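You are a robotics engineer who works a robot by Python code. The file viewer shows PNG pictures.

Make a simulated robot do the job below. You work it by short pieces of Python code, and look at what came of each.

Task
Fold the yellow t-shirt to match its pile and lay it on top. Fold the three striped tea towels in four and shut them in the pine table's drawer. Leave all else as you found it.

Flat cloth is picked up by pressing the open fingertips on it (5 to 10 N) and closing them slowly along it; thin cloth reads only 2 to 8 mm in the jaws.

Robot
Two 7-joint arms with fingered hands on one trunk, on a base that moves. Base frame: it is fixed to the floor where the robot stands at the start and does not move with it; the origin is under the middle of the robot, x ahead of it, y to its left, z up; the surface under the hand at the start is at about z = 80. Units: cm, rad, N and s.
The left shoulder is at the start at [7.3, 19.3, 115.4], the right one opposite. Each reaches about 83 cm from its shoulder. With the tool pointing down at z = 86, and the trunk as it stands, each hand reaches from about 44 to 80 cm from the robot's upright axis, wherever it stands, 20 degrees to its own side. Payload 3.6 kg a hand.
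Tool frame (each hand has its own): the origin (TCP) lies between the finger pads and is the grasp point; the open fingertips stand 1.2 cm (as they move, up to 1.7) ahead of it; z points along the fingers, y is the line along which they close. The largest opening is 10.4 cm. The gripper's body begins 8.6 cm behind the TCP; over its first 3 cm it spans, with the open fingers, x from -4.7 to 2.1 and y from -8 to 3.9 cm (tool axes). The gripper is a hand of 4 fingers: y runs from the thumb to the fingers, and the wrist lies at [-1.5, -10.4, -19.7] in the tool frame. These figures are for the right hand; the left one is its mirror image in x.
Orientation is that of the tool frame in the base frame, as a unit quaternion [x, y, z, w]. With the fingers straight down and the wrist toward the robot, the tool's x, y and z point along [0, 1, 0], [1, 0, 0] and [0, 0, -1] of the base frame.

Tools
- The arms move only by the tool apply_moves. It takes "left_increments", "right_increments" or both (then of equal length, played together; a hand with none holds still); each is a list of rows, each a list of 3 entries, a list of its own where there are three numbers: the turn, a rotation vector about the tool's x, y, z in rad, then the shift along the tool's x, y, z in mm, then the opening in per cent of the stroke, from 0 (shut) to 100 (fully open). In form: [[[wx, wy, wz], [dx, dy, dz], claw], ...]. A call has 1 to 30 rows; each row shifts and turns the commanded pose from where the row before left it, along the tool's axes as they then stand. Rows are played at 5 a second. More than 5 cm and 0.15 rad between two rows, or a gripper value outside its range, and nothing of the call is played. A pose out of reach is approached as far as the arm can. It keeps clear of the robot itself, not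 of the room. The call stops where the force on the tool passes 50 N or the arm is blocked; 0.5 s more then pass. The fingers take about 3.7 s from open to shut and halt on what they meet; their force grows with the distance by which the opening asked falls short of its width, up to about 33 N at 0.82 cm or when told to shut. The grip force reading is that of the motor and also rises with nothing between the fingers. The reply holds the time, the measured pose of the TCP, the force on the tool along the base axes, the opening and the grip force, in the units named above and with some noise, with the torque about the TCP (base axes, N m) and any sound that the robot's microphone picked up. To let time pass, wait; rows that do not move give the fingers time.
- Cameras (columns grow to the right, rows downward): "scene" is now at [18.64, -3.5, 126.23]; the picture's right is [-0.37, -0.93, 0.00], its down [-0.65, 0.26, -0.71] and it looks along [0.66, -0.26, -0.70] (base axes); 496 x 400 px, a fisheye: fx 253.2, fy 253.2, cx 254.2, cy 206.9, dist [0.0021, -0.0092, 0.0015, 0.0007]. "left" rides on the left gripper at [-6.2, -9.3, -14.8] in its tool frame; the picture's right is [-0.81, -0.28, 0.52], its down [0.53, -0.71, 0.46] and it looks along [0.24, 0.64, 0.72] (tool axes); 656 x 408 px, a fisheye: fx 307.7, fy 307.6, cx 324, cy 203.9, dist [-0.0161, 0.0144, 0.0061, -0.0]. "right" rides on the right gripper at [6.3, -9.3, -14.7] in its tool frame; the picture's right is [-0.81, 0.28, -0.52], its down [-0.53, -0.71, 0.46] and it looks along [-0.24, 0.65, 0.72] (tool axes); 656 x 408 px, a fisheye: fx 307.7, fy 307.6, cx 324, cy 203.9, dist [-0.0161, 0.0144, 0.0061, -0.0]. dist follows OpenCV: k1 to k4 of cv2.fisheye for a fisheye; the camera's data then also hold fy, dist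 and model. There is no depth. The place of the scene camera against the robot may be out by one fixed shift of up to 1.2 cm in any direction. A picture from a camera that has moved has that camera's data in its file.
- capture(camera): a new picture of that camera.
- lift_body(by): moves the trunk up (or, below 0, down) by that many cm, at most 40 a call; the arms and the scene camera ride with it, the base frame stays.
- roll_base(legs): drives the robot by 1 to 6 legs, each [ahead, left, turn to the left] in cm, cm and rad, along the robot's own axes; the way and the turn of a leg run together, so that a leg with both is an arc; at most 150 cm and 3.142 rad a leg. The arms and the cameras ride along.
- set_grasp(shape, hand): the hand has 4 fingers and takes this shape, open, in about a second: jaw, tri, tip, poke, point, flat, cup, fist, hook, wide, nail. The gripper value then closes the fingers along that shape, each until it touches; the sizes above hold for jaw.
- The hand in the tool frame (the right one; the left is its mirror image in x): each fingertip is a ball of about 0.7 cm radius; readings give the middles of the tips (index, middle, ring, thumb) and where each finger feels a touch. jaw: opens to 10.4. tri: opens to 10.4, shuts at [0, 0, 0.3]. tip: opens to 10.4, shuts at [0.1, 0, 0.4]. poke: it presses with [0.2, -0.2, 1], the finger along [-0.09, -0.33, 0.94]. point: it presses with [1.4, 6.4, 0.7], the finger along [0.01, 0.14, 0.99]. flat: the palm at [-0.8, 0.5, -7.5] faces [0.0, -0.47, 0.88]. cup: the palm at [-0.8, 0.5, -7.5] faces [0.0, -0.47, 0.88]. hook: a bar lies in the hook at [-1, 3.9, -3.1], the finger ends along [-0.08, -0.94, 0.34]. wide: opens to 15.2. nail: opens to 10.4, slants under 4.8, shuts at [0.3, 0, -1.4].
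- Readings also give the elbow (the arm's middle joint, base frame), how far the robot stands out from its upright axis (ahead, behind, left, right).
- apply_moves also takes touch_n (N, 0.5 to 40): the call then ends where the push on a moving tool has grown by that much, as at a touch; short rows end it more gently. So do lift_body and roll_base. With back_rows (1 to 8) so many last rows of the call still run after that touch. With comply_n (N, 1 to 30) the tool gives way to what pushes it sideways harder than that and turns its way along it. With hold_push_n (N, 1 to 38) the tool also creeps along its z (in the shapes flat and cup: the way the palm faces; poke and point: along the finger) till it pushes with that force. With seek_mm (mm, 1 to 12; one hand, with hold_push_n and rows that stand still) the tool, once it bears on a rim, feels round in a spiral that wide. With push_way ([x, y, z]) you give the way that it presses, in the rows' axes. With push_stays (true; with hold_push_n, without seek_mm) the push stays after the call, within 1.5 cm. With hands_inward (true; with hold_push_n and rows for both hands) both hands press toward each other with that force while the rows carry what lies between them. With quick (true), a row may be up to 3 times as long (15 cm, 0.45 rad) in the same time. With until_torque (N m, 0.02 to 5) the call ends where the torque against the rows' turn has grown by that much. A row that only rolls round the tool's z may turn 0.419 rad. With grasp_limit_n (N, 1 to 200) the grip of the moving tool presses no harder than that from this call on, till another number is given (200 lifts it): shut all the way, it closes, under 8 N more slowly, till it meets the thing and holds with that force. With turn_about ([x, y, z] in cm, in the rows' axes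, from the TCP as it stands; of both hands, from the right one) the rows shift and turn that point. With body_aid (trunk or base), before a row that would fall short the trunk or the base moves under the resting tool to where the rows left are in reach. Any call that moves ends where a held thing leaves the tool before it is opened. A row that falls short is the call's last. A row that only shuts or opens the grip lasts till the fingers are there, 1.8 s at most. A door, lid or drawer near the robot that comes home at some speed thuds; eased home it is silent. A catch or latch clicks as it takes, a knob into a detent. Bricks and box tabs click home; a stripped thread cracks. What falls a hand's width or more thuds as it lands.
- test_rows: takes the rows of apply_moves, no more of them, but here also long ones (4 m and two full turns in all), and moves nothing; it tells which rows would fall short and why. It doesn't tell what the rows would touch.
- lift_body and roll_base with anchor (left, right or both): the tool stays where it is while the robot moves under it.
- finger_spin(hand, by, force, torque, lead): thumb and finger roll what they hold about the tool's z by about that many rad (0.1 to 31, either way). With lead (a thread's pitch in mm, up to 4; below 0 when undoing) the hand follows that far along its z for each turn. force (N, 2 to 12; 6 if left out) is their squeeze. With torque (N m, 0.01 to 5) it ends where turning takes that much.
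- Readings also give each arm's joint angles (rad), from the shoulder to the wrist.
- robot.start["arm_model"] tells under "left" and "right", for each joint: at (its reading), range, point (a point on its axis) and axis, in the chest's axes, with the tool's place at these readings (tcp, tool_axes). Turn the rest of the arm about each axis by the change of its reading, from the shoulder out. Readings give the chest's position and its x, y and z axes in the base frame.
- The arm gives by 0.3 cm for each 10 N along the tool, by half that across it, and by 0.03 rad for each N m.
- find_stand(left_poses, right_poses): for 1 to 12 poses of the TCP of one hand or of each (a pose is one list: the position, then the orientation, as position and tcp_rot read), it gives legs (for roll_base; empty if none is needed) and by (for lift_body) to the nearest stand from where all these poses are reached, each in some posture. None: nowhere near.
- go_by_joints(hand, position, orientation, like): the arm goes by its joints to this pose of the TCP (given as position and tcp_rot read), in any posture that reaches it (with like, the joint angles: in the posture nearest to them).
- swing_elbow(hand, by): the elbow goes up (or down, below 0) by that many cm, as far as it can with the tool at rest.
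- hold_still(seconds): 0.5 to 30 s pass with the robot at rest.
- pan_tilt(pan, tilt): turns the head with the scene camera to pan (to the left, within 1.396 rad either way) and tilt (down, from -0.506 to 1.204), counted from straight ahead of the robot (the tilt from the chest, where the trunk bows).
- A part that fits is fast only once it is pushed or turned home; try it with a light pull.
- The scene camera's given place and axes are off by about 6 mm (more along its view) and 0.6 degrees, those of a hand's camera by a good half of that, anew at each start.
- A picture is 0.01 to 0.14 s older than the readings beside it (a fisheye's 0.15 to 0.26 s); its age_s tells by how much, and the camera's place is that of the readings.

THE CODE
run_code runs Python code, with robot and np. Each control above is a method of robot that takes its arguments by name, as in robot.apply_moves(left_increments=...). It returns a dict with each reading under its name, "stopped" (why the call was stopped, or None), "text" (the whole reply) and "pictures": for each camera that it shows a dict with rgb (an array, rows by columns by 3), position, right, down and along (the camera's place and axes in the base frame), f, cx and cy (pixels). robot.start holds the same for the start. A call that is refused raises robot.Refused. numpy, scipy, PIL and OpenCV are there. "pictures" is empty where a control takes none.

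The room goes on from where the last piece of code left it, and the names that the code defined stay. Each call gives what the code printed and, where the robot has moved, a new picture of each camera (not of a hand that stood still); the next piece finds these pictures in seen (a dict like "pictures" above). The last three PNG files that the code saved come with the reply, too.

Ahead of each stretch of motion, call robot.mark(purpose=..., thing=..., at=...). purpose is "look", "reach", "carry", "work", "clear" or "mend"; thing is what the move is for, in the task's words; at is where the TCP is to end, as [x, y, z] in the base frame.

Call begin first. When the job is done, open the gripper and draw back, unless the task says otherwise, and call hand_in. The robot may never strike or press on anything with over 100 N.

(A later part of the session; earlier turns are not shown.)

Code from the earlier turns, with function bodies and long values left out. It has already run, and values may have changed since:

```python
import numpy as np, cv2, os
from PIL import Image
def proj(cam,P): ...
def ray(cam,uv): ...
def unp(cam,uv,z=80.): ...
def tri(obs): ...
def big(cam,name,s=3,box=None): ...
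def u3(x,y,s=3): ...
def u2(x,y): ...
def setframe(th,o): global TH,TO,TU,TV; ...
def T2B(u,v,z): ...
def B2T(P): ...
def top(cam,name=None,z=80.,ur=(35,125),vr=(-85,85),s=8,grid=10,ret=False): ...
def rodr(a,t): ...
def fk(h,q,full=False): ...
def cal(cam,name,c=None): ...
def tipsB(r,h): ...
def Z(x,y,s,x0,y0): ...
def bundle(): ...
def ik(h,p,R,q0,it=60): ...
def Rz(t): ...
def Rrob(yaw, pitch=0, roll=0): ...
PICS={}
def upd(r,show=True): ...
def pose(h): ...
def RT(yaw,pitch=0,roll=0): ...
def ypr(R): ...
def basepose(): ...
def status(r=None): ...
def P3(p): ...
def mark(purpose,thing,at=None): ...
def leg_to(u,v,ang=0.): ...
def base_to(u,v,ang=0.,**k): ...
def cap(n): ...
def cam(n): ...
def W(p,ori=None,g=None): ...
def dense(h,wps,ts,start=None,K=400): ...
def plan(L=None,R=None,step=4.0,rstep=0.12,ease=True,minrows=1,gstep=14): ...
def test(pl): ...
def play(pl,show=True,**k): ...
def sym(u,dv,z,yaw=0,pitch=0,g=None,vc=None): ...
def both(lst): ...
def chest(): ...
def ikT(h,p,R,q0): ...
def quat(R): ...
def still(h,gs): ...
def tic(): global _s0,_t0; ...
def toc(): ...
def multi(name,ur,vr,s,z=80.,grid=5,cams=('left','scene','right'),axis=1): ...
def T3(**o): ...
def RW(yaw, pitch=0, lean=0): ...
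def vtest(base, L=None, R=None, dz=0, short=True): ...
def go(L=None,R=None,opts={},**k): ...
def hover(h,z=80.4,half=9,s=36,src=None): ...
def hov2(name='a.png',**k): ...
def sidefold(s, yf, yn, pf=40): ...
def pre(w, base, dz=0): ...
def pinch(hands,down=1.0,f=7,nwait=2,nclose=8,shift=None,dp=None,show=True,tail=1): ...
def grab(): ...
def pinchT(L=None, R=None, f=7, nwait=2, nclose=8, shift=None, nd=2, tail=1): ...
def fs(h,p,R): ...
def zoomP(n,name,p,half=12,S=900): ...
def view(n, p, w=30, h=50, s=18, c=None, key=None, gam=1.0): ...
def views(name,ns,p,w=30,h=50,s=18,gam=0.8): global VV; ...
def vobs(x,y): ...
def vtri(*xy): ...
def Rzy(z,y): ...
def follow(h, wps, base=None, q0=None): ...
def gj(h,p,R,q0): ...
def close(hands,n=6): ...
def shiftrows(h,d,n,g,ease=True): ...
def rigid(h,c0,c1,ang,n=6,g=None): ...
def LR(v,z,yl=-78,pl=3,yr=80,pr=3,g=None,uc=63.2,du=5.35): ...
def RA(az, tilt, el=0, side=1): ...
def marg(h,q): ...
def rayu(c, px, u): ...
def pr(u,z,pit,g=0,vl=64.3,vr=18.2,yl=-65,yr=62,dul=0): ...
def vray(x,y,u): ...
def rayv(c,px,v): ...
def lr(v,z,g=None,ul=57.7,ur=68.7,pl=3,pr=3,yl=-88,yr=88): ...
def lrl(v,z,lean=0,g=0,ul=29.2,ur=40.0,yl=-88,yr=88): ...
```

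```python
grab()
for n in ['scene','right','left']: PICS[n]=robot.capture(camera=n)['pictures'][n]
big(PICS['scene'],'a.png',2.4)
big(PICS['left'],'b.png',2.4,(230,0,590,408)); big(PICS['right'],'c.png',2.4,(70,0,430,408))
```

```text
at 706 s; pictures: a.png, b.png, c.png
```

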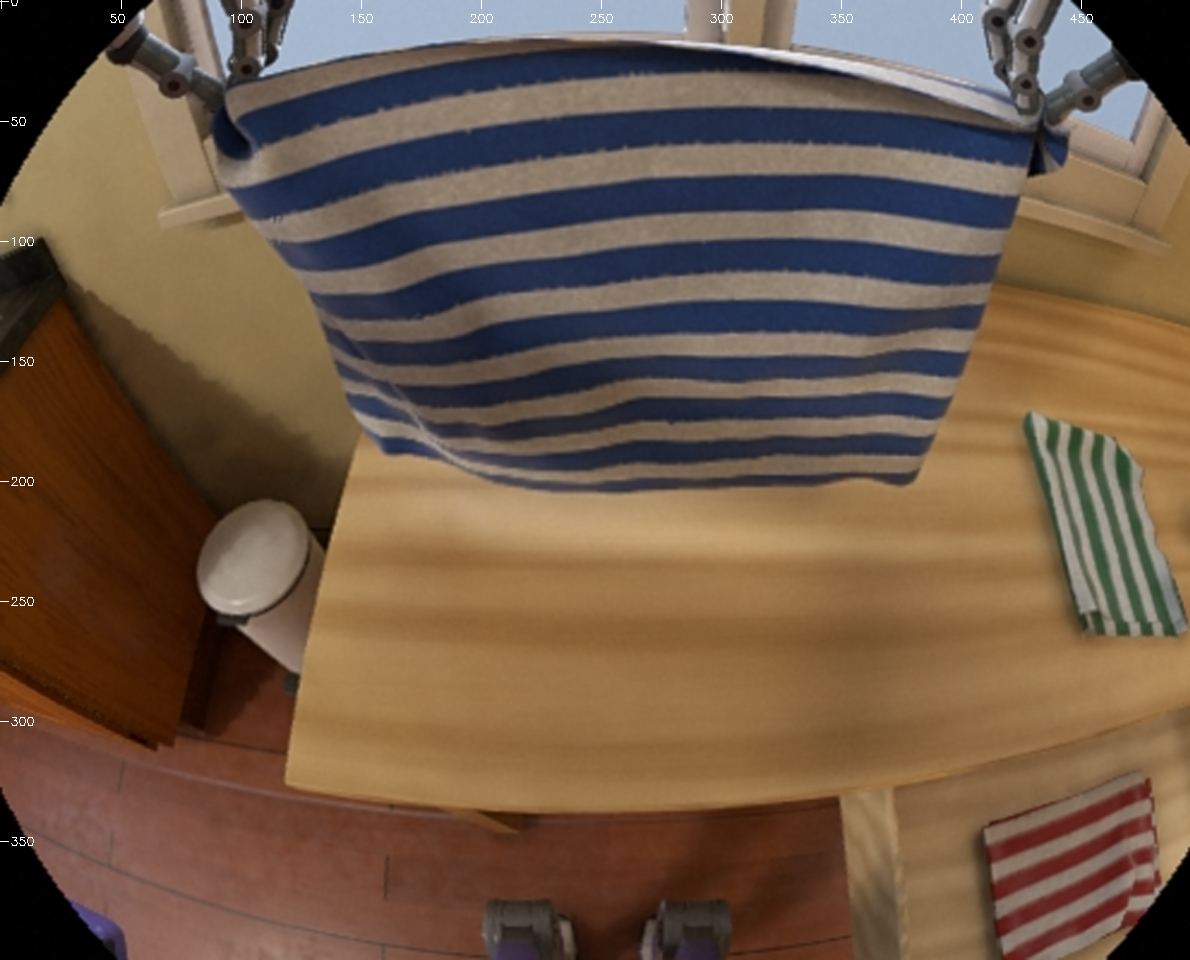

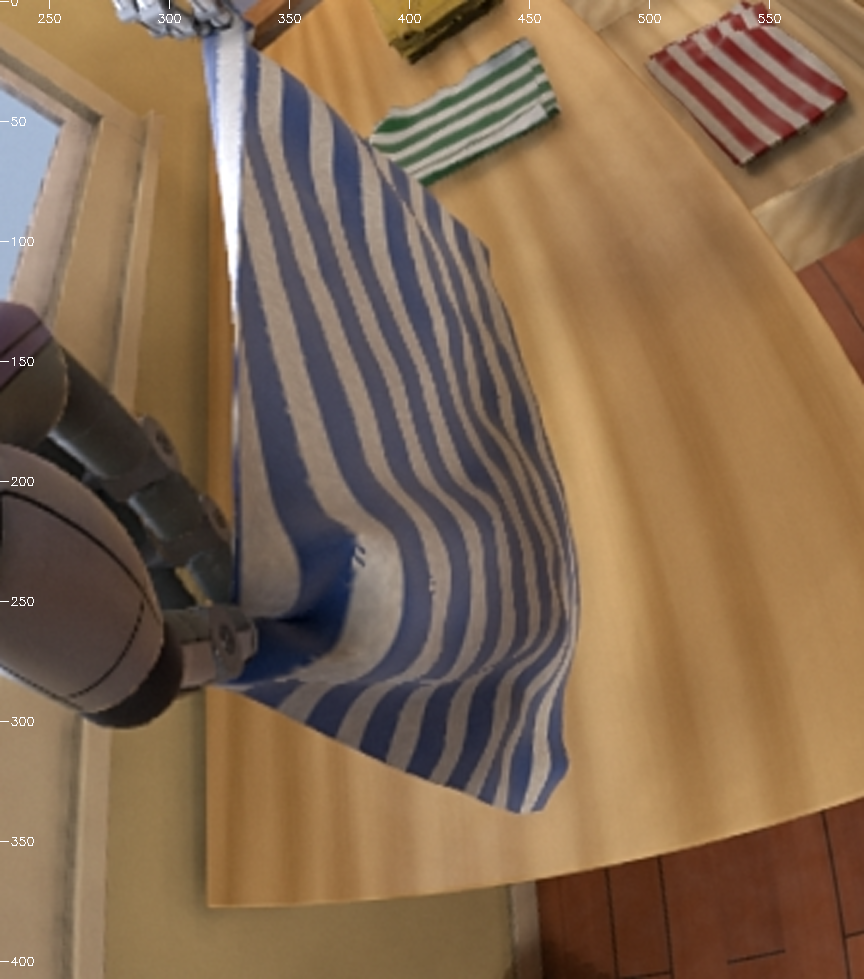

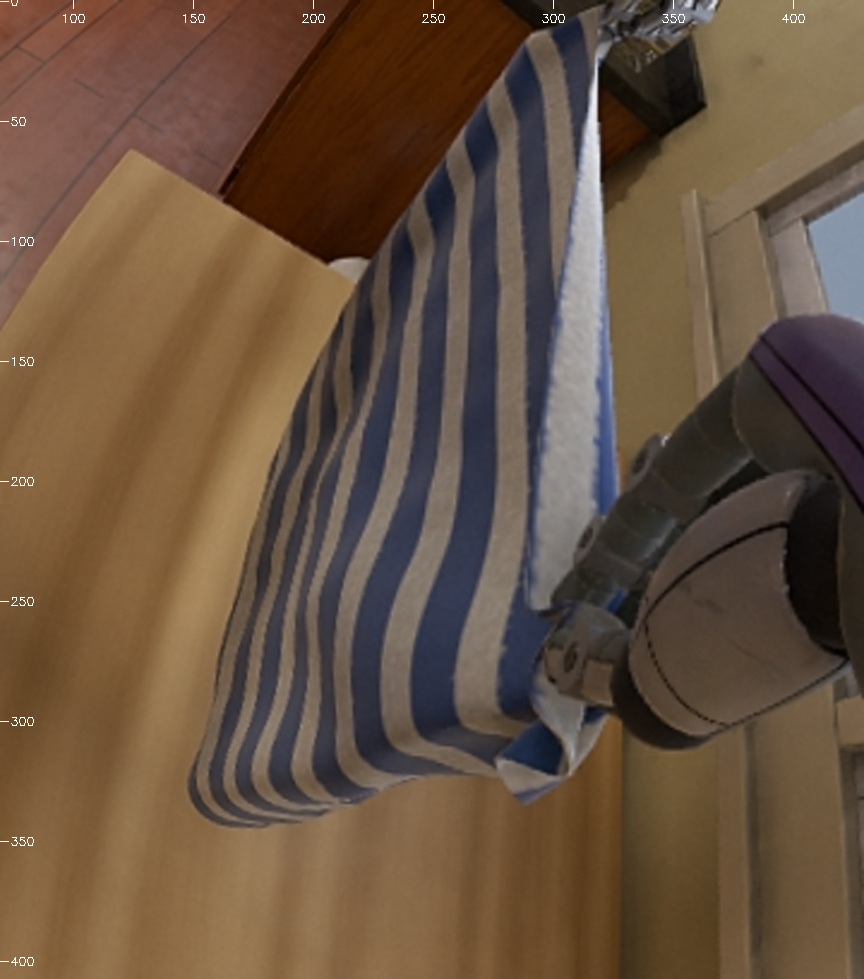

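```python
tic()
r=go(L=[W((73,68.3,118),RW(-30,15),0)],R=[W((73,28.3,118),RW(30,15),0)],step=2,rstep=0.1)
toc()
```

```text
L [ 73.   68.4 118. ] ypr [-31.  13.   8.] w 0.95 gf 11.8 F [-0.1 -0.5 -0.3] q [2.42, 1.15, -1.22, 2.18, 1.51, -1.34, 0.55] elb [ 48.  98. 121.]
  R [ 73.   28.3 118. ] ypr [31. 13. -8.] w 0.55 gf 11.9 F [-1.2  0.1  0.5] q [2.04, 1.18, -0.78, 2.11, 1.51, -1.46, 0.35] elb [ 47.   4. 117.]
  base [ 2.5787e+01  5.1185e+01 -8.0000e-03] t 708.4 chest [ 31.6  51.  116.2]
wall 8 s for sim 4.8 s; now 12:01
at 709 s; pictures: scene, right, left
```

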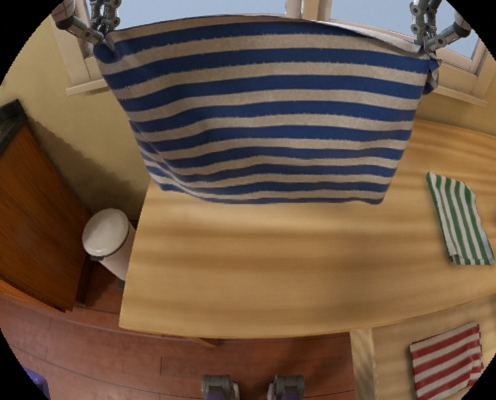

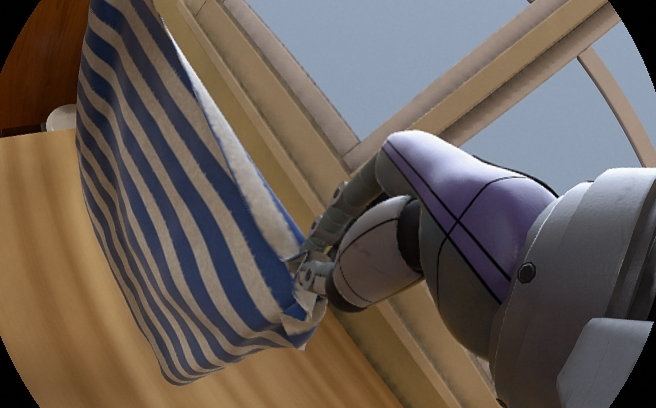

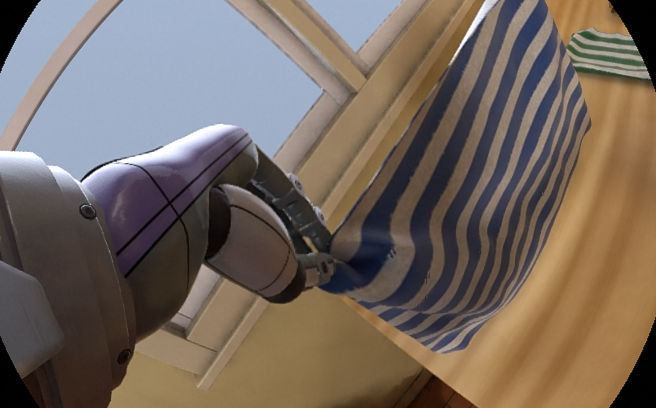

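```python
grab()
for n in ['scene','right','left']: PICS[n]=robot.capture(camera=n)['pictures'][n]
big(PICS['scene'],'a.png',2.4)
big(PICS['left'],'b.png',2.4,(230,0,590,408)); big(PICS['right'],'c.png',2.4,(70,0,430,408))
```

```text
at 709 s; pictures: a.png, b.png, c.png
```

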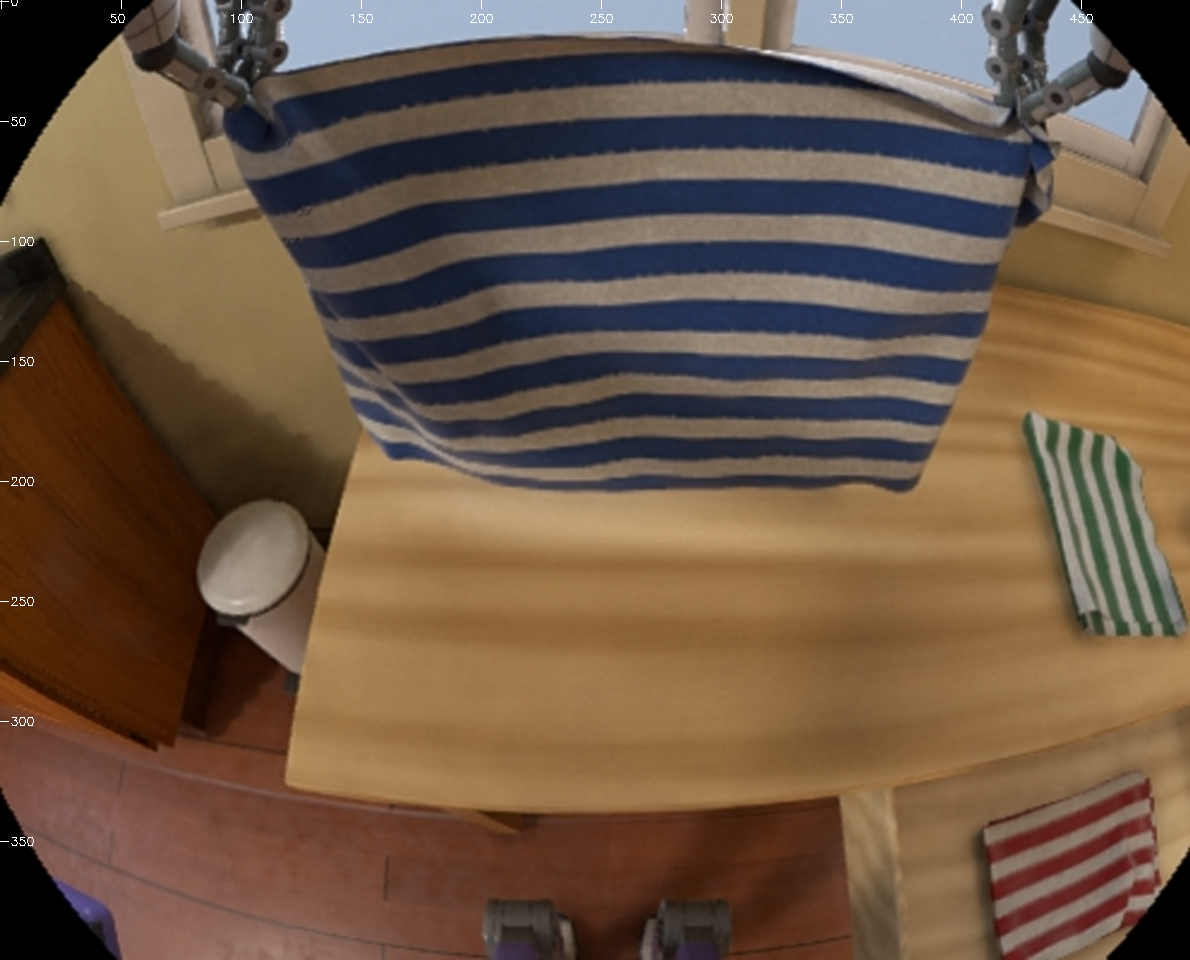

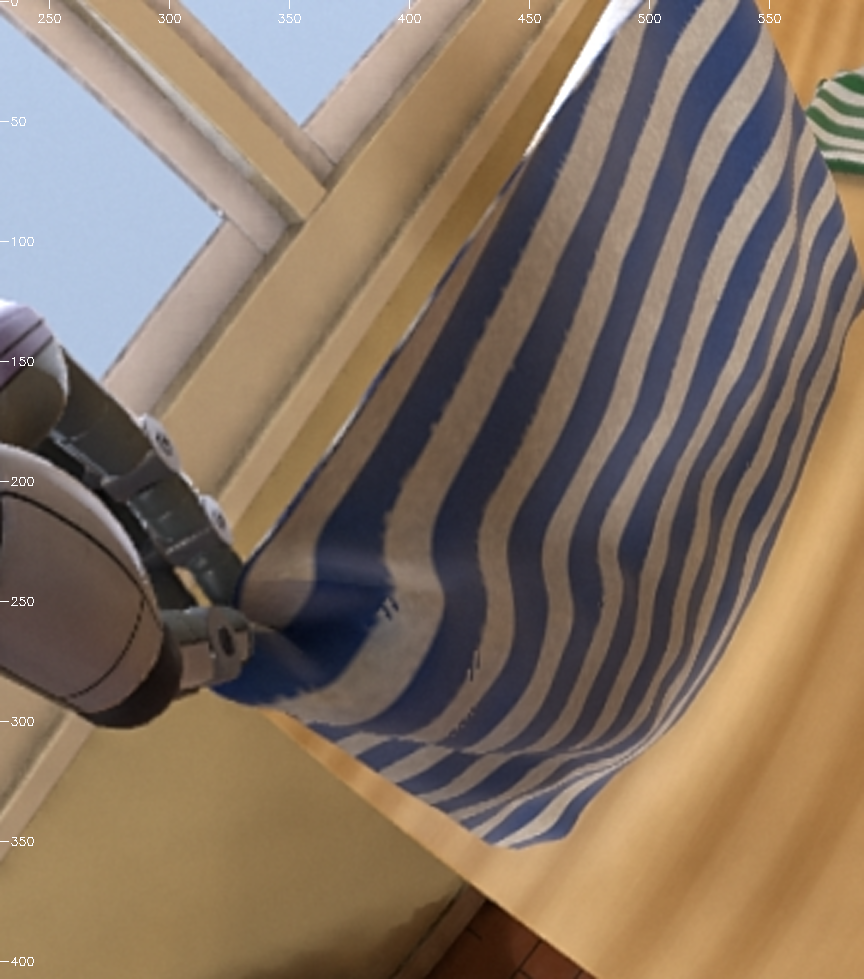

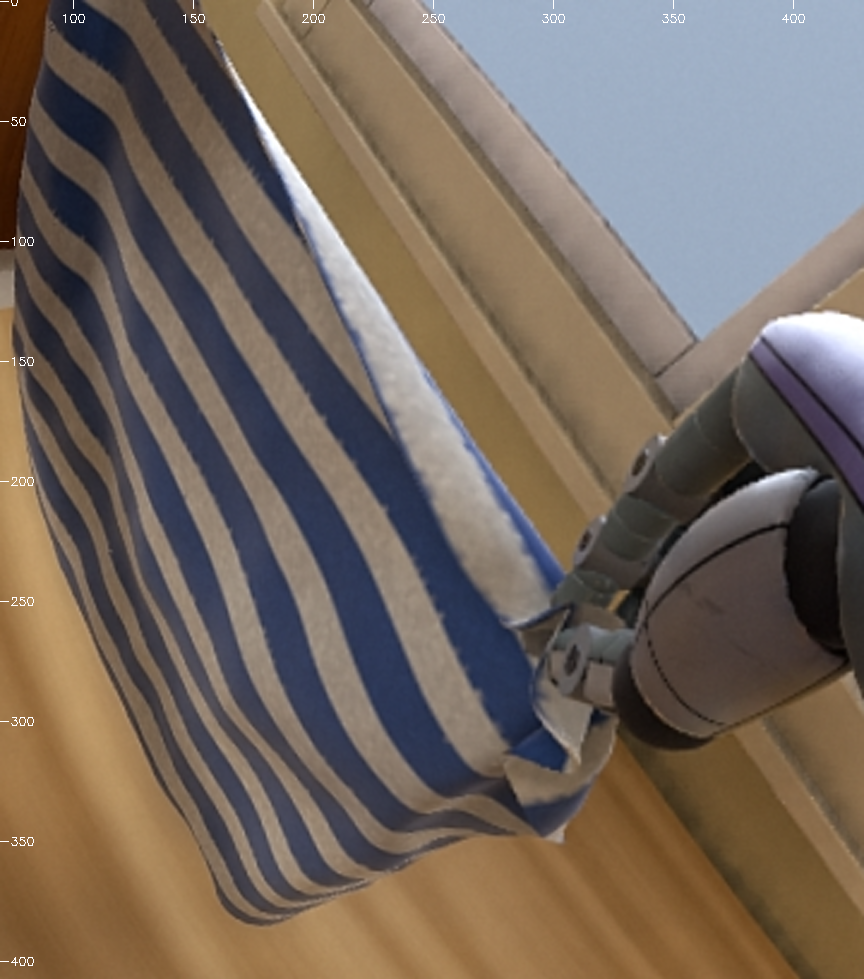

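```python
c=cam('scene')
for px in [(200,196),(250,204),(320,203),(378,205),(162,191)]: print(px,rayu(c,px,71),rayu(c,px,73),rayu(c,px,75))
def pb(u,z,pit,yaw=45,g=0,vl=63.3,vr=23.2): return W((u,vl,z),RW(-yaw,pit),g),W((u,vr,z),RW(yaw,pit),g)
lay=[pb(84,119,24,35,vl=65,vr=24.9),pb(93,117.5,30,40),pb(90.5,114.5,26,42),pb(82,109,15,48),pb(74,102.3,5,55),pb(69,97,0,60)]
print(vtest(basepose(),**both(lay)))
```

```text
(200, 196) [59.6 88.9] [60.3 86.4] [61.  83.8]
(250, 204) [50.8 86.3] [50.9 83.5] [50.9 80.7]
(320, 203) [37.8 86.4] [36.8 83.6] [35.9 80.8]
(378, 205) [25.  85.5] [23.1 82.6] [21.2 79.8]
(162, 191) [66.3 90.6] [67.4 88.2] [68.6 85.7]
every row is in reach
at 709 s; pictures: scene
```

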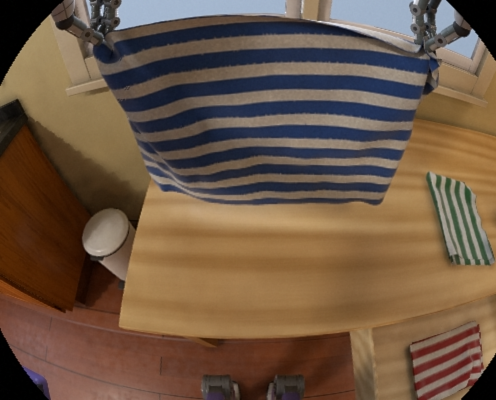

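```python
tic()
mark('work','blue striped tea towel: lay its lower half flat',(69,23.2,97))
r=go(**both(lay),step=2.6)
toc()
```

```text
L [68.8 63.4 97. ] ypr [-60.  -0.  -0.] w 0.95 gf 12.1 F [-0.  -0.2  0. ] q [2.0, 1.15, -1.4, 2.24, 1.56, -1.02, 0.06] elb [ 49.  97. 114.]
  R [69.  23.1 97. ] ypr [60. -0. -0.] w 0.55 gf 12.3 F [-0.7 -0.1  0.3] q [1.51, 1.44, -0.9, 2.02, 1.87, -1.13, -0.55] elb [ 39.   1. 113.]
  base [ 2.5787e+01  5.1185e+01 -8.0000e-03] t 713.9 chest [ 31.6  51.  116. ]
wall 15 s for sim 5.5 s; now 12:02
at 714 s; pictures: scene, right, left
```

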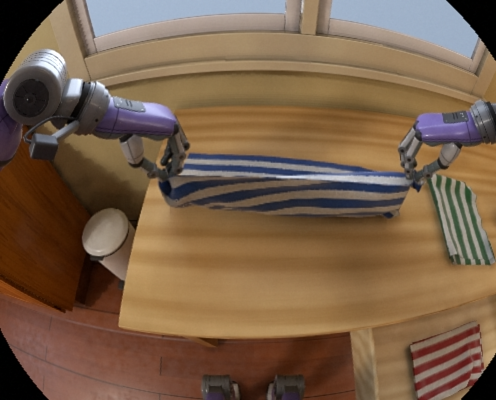

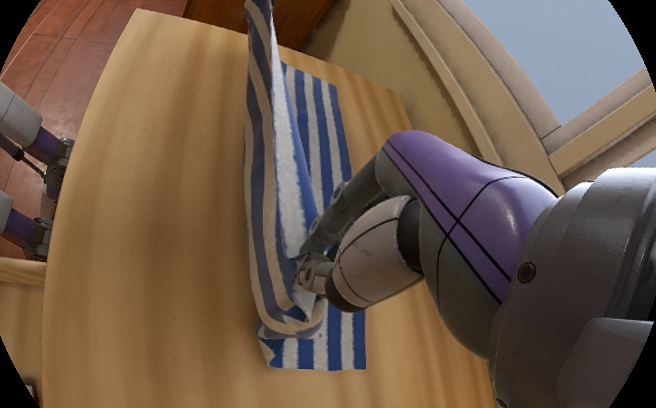

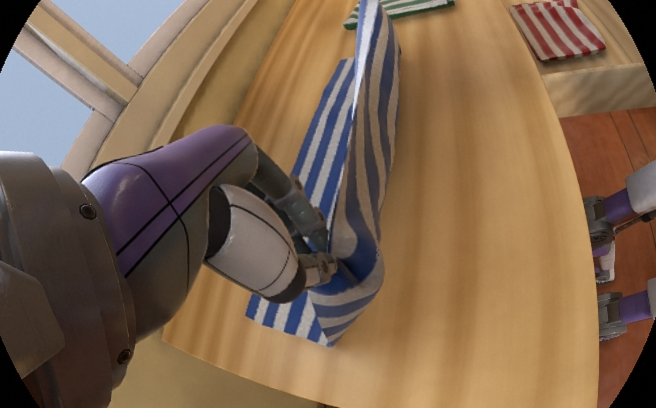

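```python
grab()
multi('a.png',(62,98),(8,78),13,z=80.3,cams=('left','scene','right'),axis=0)
big(PICS['left'],'b.png',3,(200,130,480,408)); big(PICS['right'],'c.png',3,(170,130,450,408))
```

```text
at 714 s; pictures: a.png, b.png, c.png
```

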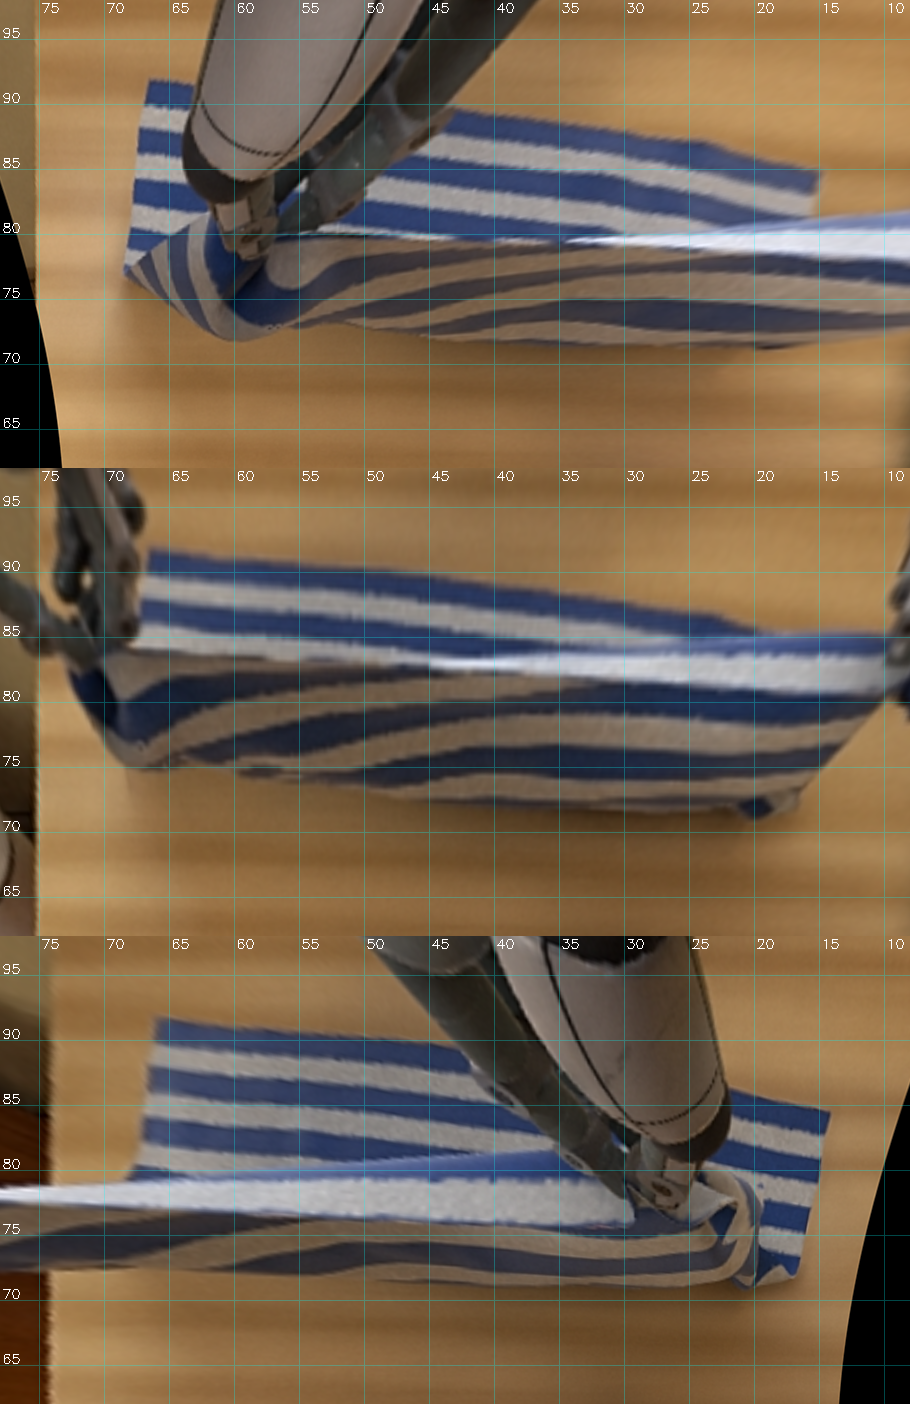

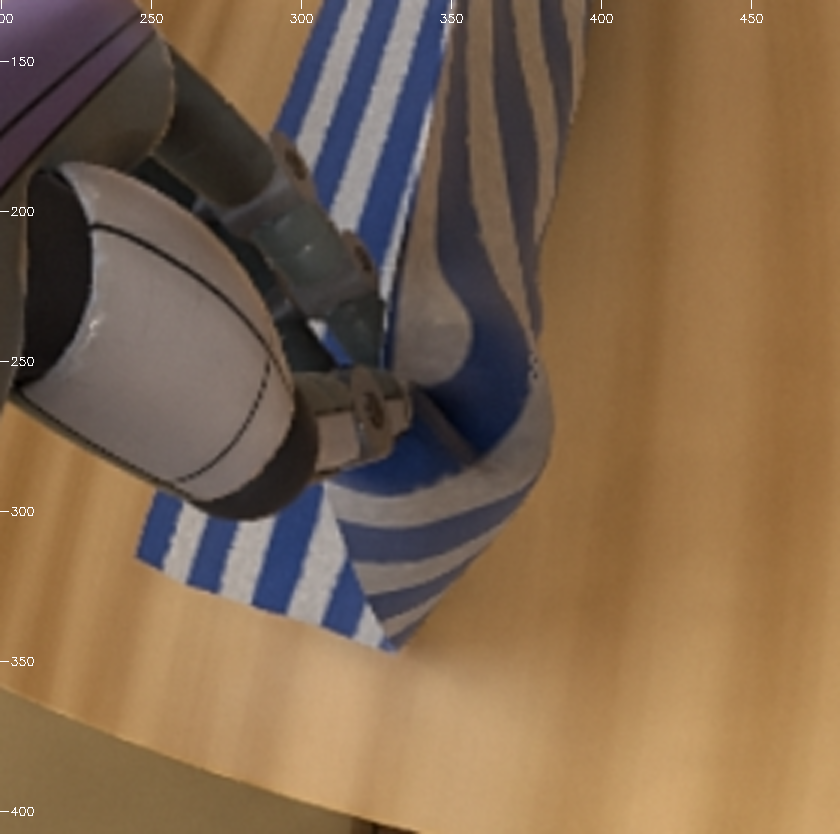

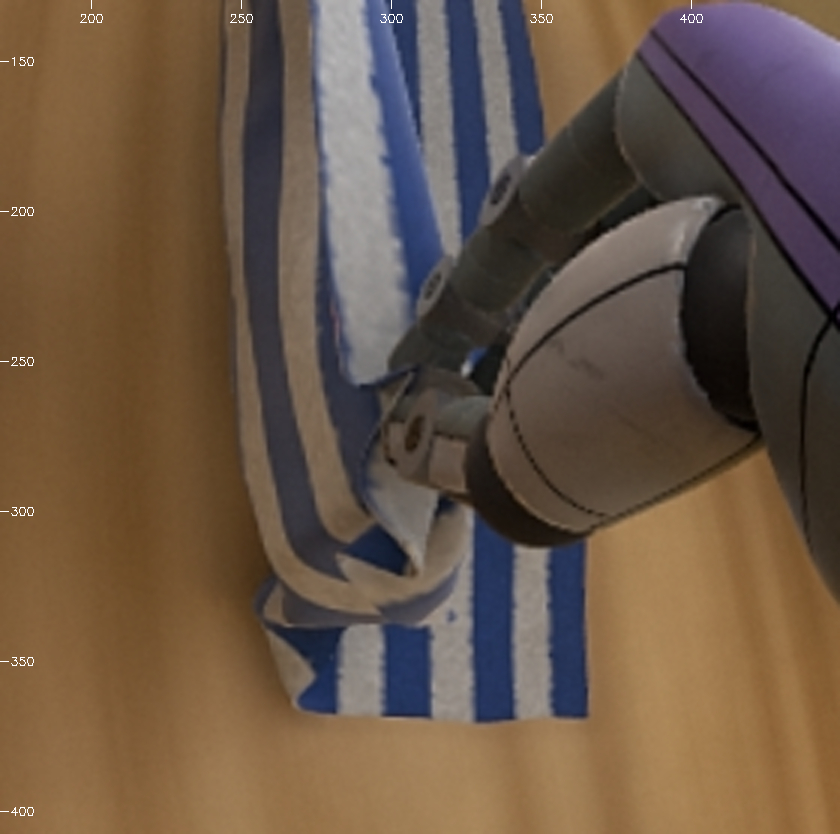

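```python
import inspect
status()
for n in ['scene','left','right']:
    PICS[n]=robot.capture(camera=n)['pictures'][n]
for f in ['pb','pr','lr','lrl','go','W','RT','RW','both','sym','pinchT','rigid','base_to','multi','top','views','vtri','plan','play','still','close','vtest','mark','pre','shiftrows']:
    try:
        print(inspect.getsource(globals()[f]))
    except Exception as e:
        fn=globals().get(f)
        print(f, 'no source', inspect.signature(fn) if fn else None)
```

```text
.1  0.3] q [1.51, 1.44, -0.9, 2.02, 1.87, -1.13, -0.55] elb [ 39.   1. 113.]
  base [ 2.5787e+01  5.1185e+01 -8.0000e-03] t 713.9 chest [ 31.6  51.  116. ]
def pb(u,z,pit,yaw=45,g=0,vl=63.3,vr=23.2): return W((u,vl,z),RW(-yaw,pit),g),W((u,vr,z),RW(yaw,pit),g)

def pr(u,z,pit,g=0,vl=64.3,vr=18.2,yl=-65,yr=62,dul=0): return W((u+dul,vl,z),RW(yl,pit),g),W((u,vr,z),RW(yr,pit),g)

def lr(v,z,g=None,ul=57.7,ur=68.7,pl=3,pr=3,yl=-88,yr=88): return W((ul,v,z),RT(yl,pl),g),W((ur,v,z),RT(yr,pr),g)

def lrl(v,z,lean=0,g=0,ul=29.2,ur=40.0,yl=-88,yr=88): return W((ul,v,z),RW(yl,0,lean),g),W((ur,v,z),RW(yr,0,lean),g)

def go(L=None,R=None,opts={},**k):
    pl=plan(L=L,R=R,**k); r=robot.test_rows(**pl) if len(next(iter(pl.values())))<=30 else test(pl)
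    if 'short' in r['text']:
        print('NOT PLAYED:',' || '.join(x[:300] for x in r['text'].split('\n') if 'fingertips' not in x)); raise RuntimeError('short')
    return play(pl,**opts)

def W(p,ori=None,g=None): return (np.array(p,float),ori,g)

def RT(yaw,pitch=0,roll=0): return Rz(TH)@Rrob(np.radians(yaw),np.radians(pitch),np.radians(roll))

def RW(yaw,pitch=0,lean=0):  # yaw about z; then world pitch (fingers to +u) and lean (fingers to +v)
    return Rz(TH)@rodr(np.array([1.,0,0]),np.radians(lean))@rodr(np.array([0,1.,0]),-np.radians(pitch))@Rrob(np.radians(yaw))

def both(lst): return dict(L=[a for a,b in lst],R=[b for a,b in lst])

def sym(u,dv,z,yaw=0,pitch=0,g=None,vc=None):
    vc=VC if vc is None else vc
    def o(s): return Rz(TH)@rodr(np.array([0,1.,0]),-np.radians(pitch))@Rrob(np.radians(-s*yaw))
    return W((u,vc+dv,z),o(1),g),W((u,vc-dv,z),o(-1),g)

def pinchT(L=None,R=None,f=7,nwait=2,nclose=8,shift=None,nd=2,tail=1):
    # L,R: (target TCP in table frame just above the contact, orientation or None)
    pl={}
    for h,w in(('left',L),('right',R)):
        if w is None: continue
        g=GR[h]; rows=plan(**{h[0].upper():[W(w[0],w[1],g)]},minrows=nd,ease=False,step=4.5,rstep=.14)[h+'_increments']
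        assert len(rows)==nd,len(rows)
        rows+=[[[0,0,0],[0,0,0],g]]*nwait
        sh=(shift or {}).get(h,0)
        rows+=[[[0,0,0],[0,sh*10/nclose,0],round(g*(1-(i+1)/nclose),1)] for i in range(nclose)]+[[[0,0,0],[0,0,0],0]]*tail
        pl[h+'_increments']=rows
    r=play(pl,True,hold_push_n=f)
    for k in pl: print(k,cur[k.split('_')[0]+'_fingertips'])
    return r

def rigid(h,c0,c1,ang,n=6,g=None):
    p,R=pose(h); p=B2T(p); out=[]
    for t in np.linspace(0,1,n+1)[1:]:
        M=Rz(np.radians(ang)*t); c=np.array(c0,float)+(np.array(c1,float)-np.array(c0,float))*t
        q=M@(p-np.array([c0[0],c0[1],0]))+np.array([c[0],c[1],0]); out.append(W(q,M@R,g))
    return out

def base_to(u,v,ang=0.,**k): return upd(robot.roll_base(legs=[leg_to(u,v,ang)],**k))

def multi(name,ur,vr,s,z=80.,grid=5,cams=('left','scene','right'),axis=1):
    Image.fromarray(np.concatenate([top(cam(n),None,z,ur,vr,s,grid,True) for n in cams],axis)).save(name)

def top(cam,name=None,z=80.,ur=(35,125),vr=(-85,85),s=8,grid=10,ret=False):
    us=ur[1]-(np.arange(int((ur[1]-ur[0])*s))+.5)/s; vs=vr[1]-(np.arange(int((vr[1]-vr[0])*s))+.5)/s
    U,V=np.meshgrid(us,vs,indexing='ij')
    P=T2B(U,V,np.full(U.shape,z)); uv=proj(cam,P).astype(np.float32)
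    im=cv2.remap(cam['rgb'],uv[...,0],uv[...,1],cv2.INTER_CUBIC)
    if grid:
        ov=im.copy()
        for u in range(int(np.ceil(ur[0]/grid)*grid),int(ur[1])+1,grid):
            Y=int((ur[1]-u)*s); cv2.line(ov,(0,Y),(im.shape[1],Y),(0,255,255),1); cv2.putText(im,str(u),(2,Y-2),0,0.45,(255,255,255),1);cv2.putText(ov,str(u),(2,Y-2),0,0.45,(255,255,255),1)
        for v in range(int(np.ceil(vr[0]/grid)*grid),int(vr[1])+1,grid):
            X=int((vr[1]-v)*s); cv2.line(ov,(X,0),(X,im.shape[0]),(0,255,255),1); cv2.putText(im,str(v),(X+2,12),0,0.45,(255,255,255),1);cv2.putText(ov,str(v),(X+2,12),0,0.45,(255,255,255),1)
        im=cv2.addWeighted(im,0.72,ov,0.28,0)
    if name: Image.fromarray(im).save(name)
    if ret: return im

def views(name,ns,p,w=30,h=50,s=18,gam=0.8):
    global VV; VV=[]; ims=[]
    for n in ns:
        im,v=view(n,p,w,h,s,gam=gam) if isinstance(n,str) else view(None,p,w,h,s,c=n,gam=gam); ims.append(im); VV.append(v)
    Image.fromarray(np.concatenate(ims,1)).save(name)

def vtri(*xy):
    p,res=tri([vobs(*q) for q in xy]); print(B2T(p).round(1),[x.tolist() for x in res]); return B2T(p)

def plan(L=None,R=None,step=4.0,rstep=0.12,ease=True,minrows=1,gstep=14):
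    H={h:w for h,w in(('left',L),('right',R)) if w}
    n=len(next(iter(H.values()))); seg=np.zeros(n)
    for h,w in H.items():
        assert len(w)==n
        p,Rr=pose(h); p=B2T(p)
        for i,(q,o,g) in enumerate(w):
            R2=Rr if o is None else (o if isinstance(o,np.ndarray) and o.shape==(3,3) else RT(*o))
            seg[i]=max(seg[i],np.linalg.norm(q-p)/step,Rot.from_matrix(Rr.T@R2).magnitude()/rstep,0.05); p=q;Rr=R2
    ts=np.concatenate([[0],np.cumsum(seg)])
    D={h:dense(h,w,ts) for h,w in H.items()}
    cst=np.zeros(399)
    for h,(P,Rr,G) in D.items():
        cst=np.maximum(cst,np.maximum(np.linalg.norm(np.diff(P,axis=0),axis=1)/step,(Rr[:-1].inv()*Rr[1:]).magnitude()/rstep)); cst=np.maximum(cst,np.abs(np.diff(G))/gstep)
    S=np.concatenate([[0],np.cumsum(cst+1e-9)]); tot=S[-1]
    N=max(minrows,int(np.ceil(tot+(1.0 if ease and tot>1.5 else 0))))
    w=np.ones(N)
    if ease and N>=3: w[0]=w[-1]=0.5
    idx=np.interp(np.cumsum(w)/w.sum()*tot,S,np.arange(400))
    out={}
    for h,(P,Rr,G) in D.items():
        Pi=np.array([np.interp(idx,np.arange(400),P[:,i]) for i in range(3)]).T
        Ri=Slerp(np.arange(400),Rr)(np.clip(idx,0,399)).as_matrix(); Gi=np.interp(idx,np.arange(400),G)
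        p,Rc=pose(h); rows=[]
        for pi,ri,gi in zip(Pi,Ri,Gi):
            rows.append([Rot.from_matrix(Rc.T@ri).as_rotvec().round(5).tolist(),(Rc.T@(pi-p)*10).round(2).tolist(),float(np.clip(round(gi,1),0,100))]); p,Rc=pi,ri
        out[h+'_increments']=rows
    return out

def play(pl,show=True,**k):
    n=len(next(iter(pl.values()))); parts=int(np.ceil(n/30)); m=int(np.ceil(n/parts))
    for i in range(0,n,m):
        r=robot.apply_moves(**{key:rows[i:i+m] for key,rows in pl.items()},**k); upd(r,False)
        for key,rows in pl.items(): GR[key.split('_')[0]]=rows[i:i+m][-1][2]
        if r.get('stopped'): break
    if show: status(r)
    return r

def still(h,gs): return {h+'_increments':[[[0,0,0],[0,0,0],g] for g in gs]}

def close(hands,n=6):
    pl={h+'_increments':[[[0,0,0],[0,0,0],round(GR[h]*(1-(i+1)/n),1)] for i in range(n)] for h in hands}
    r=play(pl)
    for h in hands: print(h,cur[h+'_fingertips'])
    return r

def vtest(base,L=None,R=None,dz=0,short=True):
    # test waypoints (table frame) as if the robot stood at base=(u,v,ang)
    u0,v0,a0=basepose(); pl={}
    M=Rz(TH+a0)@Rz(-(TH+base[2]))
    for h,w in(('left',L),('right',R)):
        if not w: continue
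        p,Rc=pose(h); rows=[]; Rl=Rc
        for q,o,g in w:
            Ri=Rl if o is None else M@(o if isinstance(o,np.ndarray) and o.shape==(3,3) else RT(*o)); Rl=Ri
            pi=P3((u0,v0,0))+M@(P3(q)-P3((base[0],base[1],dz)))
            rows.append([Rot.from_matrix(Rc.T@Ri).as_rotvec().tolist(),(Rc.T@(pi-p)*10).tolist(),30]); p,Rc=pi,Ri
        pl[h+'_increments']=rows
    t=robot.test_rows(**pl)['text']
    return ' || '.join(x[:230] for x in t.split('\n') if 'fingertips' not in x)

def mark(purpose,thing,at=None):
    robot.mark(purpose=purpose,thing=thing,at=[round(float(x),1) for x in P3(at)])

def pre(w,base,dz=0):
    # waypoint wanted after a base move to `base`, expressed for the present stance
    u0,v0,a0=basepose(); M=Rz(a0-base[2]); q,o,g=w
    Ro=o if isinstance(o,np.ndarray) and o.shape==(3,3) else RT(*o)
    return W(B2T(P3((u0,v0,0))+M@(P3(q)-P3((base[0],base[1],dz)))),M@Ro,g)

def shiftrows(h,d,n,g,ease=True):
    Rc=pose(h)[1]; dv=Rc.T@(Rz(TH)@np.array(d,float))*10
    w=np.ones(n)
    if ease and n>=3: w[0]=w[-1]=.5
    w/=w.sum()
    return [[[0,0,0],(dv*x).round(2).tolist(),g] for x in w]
at 715 s; pictures: none, as the robot has not moved
```

```python
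status()
top(cam('scene'),'a.png',80,(45,110),(-20,85),9,5)
big(PICS['scene'],'b.png',2)
Image.fromarray(np.concatenate([PICS['left']['rgb'],PICS['right']['rgb']],1)).save('c.png')
```

```text
  L [68.8 63.4 97. ] ypr [-60.  -0.  -0.] w 0.95 gf 12.1 F [-0.  -0.2  0. ] q [2.0, 1.15, -1.4, 2.24, 1.56, -1.02, 0.06] elb [ 49.  97. 114.]
  R [69.  23.1 97. ] ypr [60. -0. -0.] w 0.55 gf 12.3 F [-0.7 -0.1  0.3] q [1.51, 1.44, -0.9, 2.02, 1.87, -1.13, -0.55] elb [ 39.   1. 113.]
  base [ 2.5787e+01  5.1185e+01 -8.0000e-03] t 713.9 chest [ 31.6  51.  116. ]
at 715 s; pictures: a.png, b.png, c.png
```

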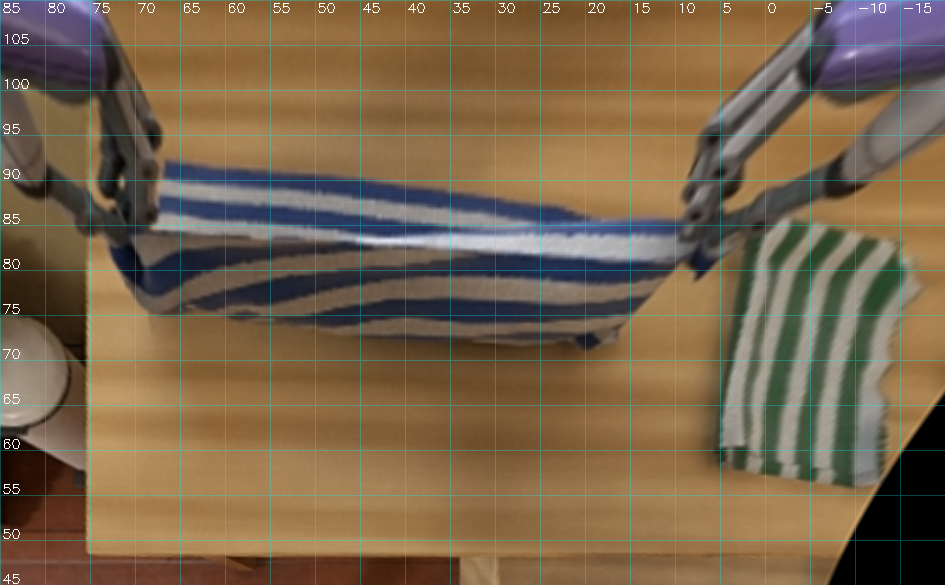

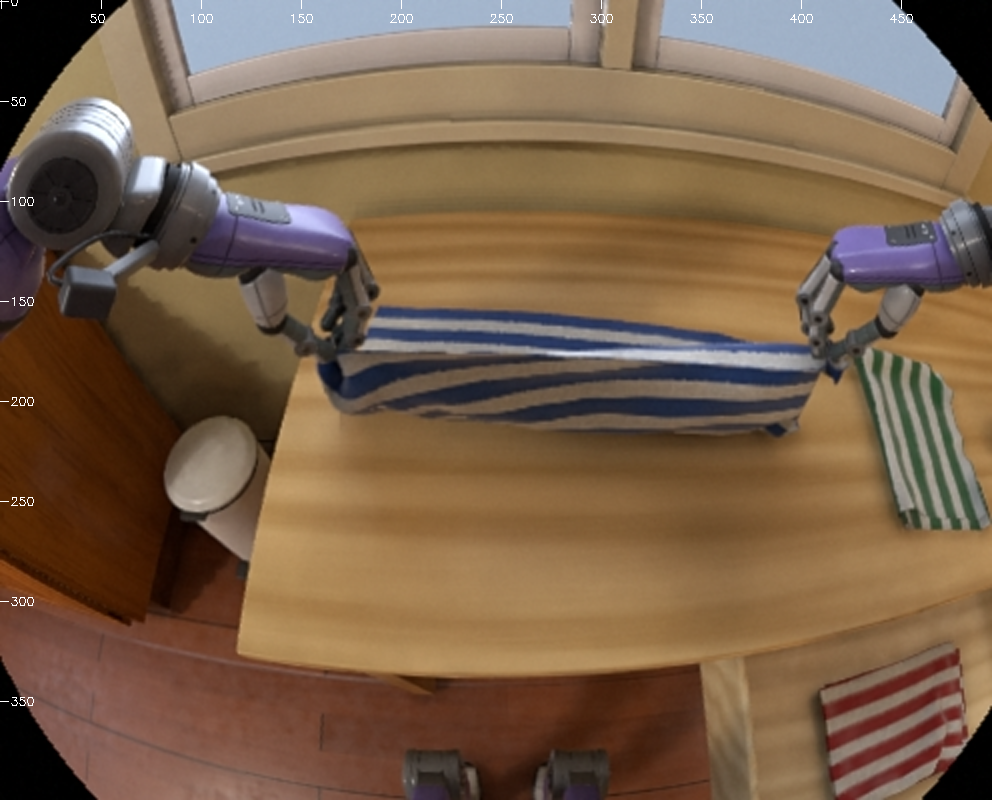

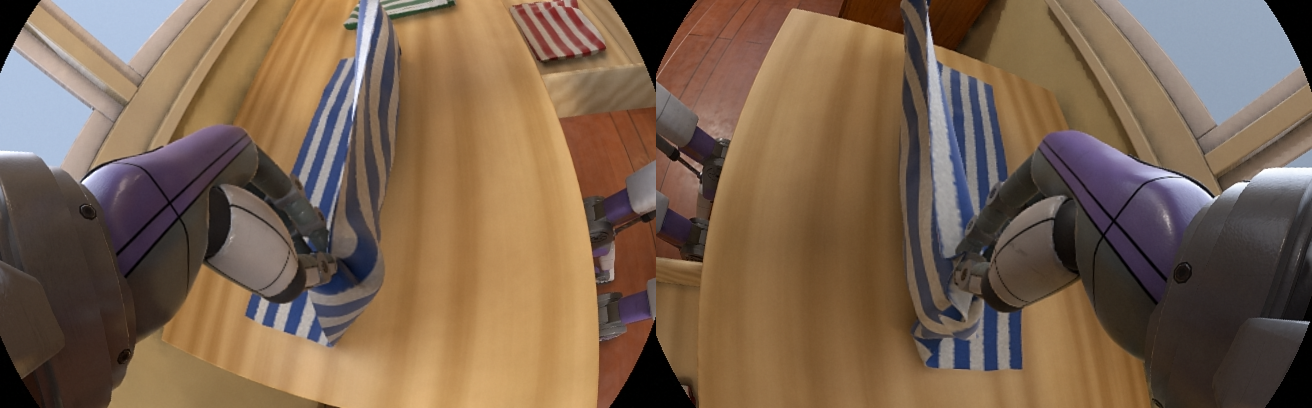

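```python
tic()
mark('work','blue striped tea towel',(87,61,87))
L=[W((76,62.8,95.5),RW(-68,0),0),W((83,61.7,91.5),RW(-78,0),0),W((87.3,60.9,86.5),RW(-84,0),0)]
R=[W((72,22.7,94.8),RW(62,0),0),W((77.3,21.9,91),RW(68,0),0),W((81.2,21.2,86.5),RW(72,0),0)]
print(vtest(basepose(),L+[W((90,60.3,82.3),RW(-86,0),0)],R+[W((84,20.7,82.3),RW(72,0),0)]))
r=go(L=L,R=R,step=2.5)
toc()
```

```text
every row is in reach
  L [87.3 60.9 86.4] ypr [-84.  -0.  -0.] w 0.95 gf 12.5 F [-0.5 -1.2 -0.2] q [1.83, 0.52, -1.38, 1.04, 1.92, -1.16, -1.09] elb [ 61.  83. 108.]
  R [81.1 21.3 86.5] ypr [72. -0. -0.] w 0.55 gf 11.9 F [-0.8  0.7  0.8] q [1.54, 0.96, -0.99, 1.29, 1.82, -1.29, -1.12] elb [ 51.   7. 106.]
  base [ 2.5787e+01  5.1185e+01 -8.0000e-03] t 717.0 chest [ 31.6  51.  116.1]
wall 8 s for sim 3.1 s; now 12:07
at 717 s; pictures: scene, right, left
```

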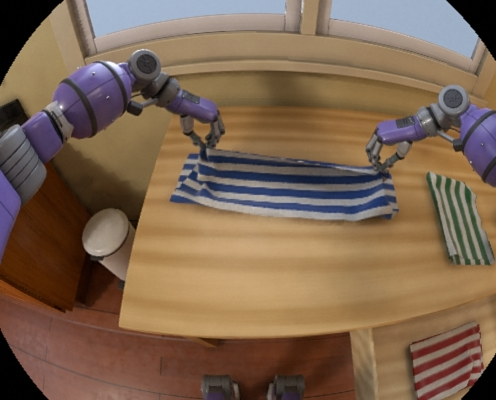

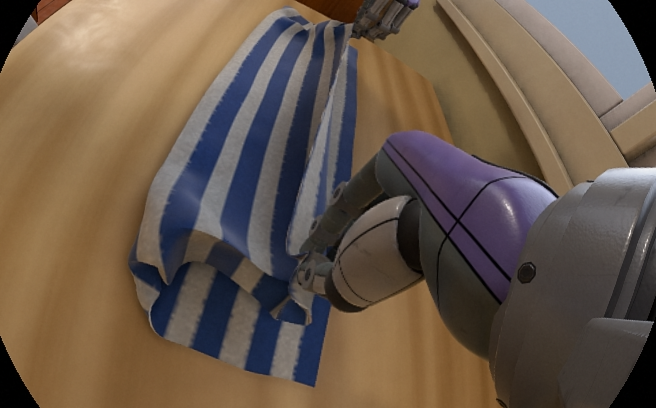

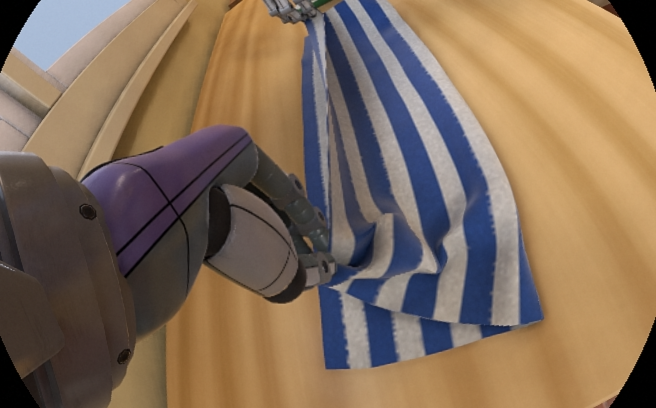

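```python
grab()
multi('a.png',(62,100),(8,75),9,80.2,5,axis=0)
big(PICS['left'],'b.png',3,(270,170,560,400))
big(PICS['right'],'c.png',3,(110,170,400,400))
```

```text
at 717 s; pictures: a.png, b.png, c.png
```

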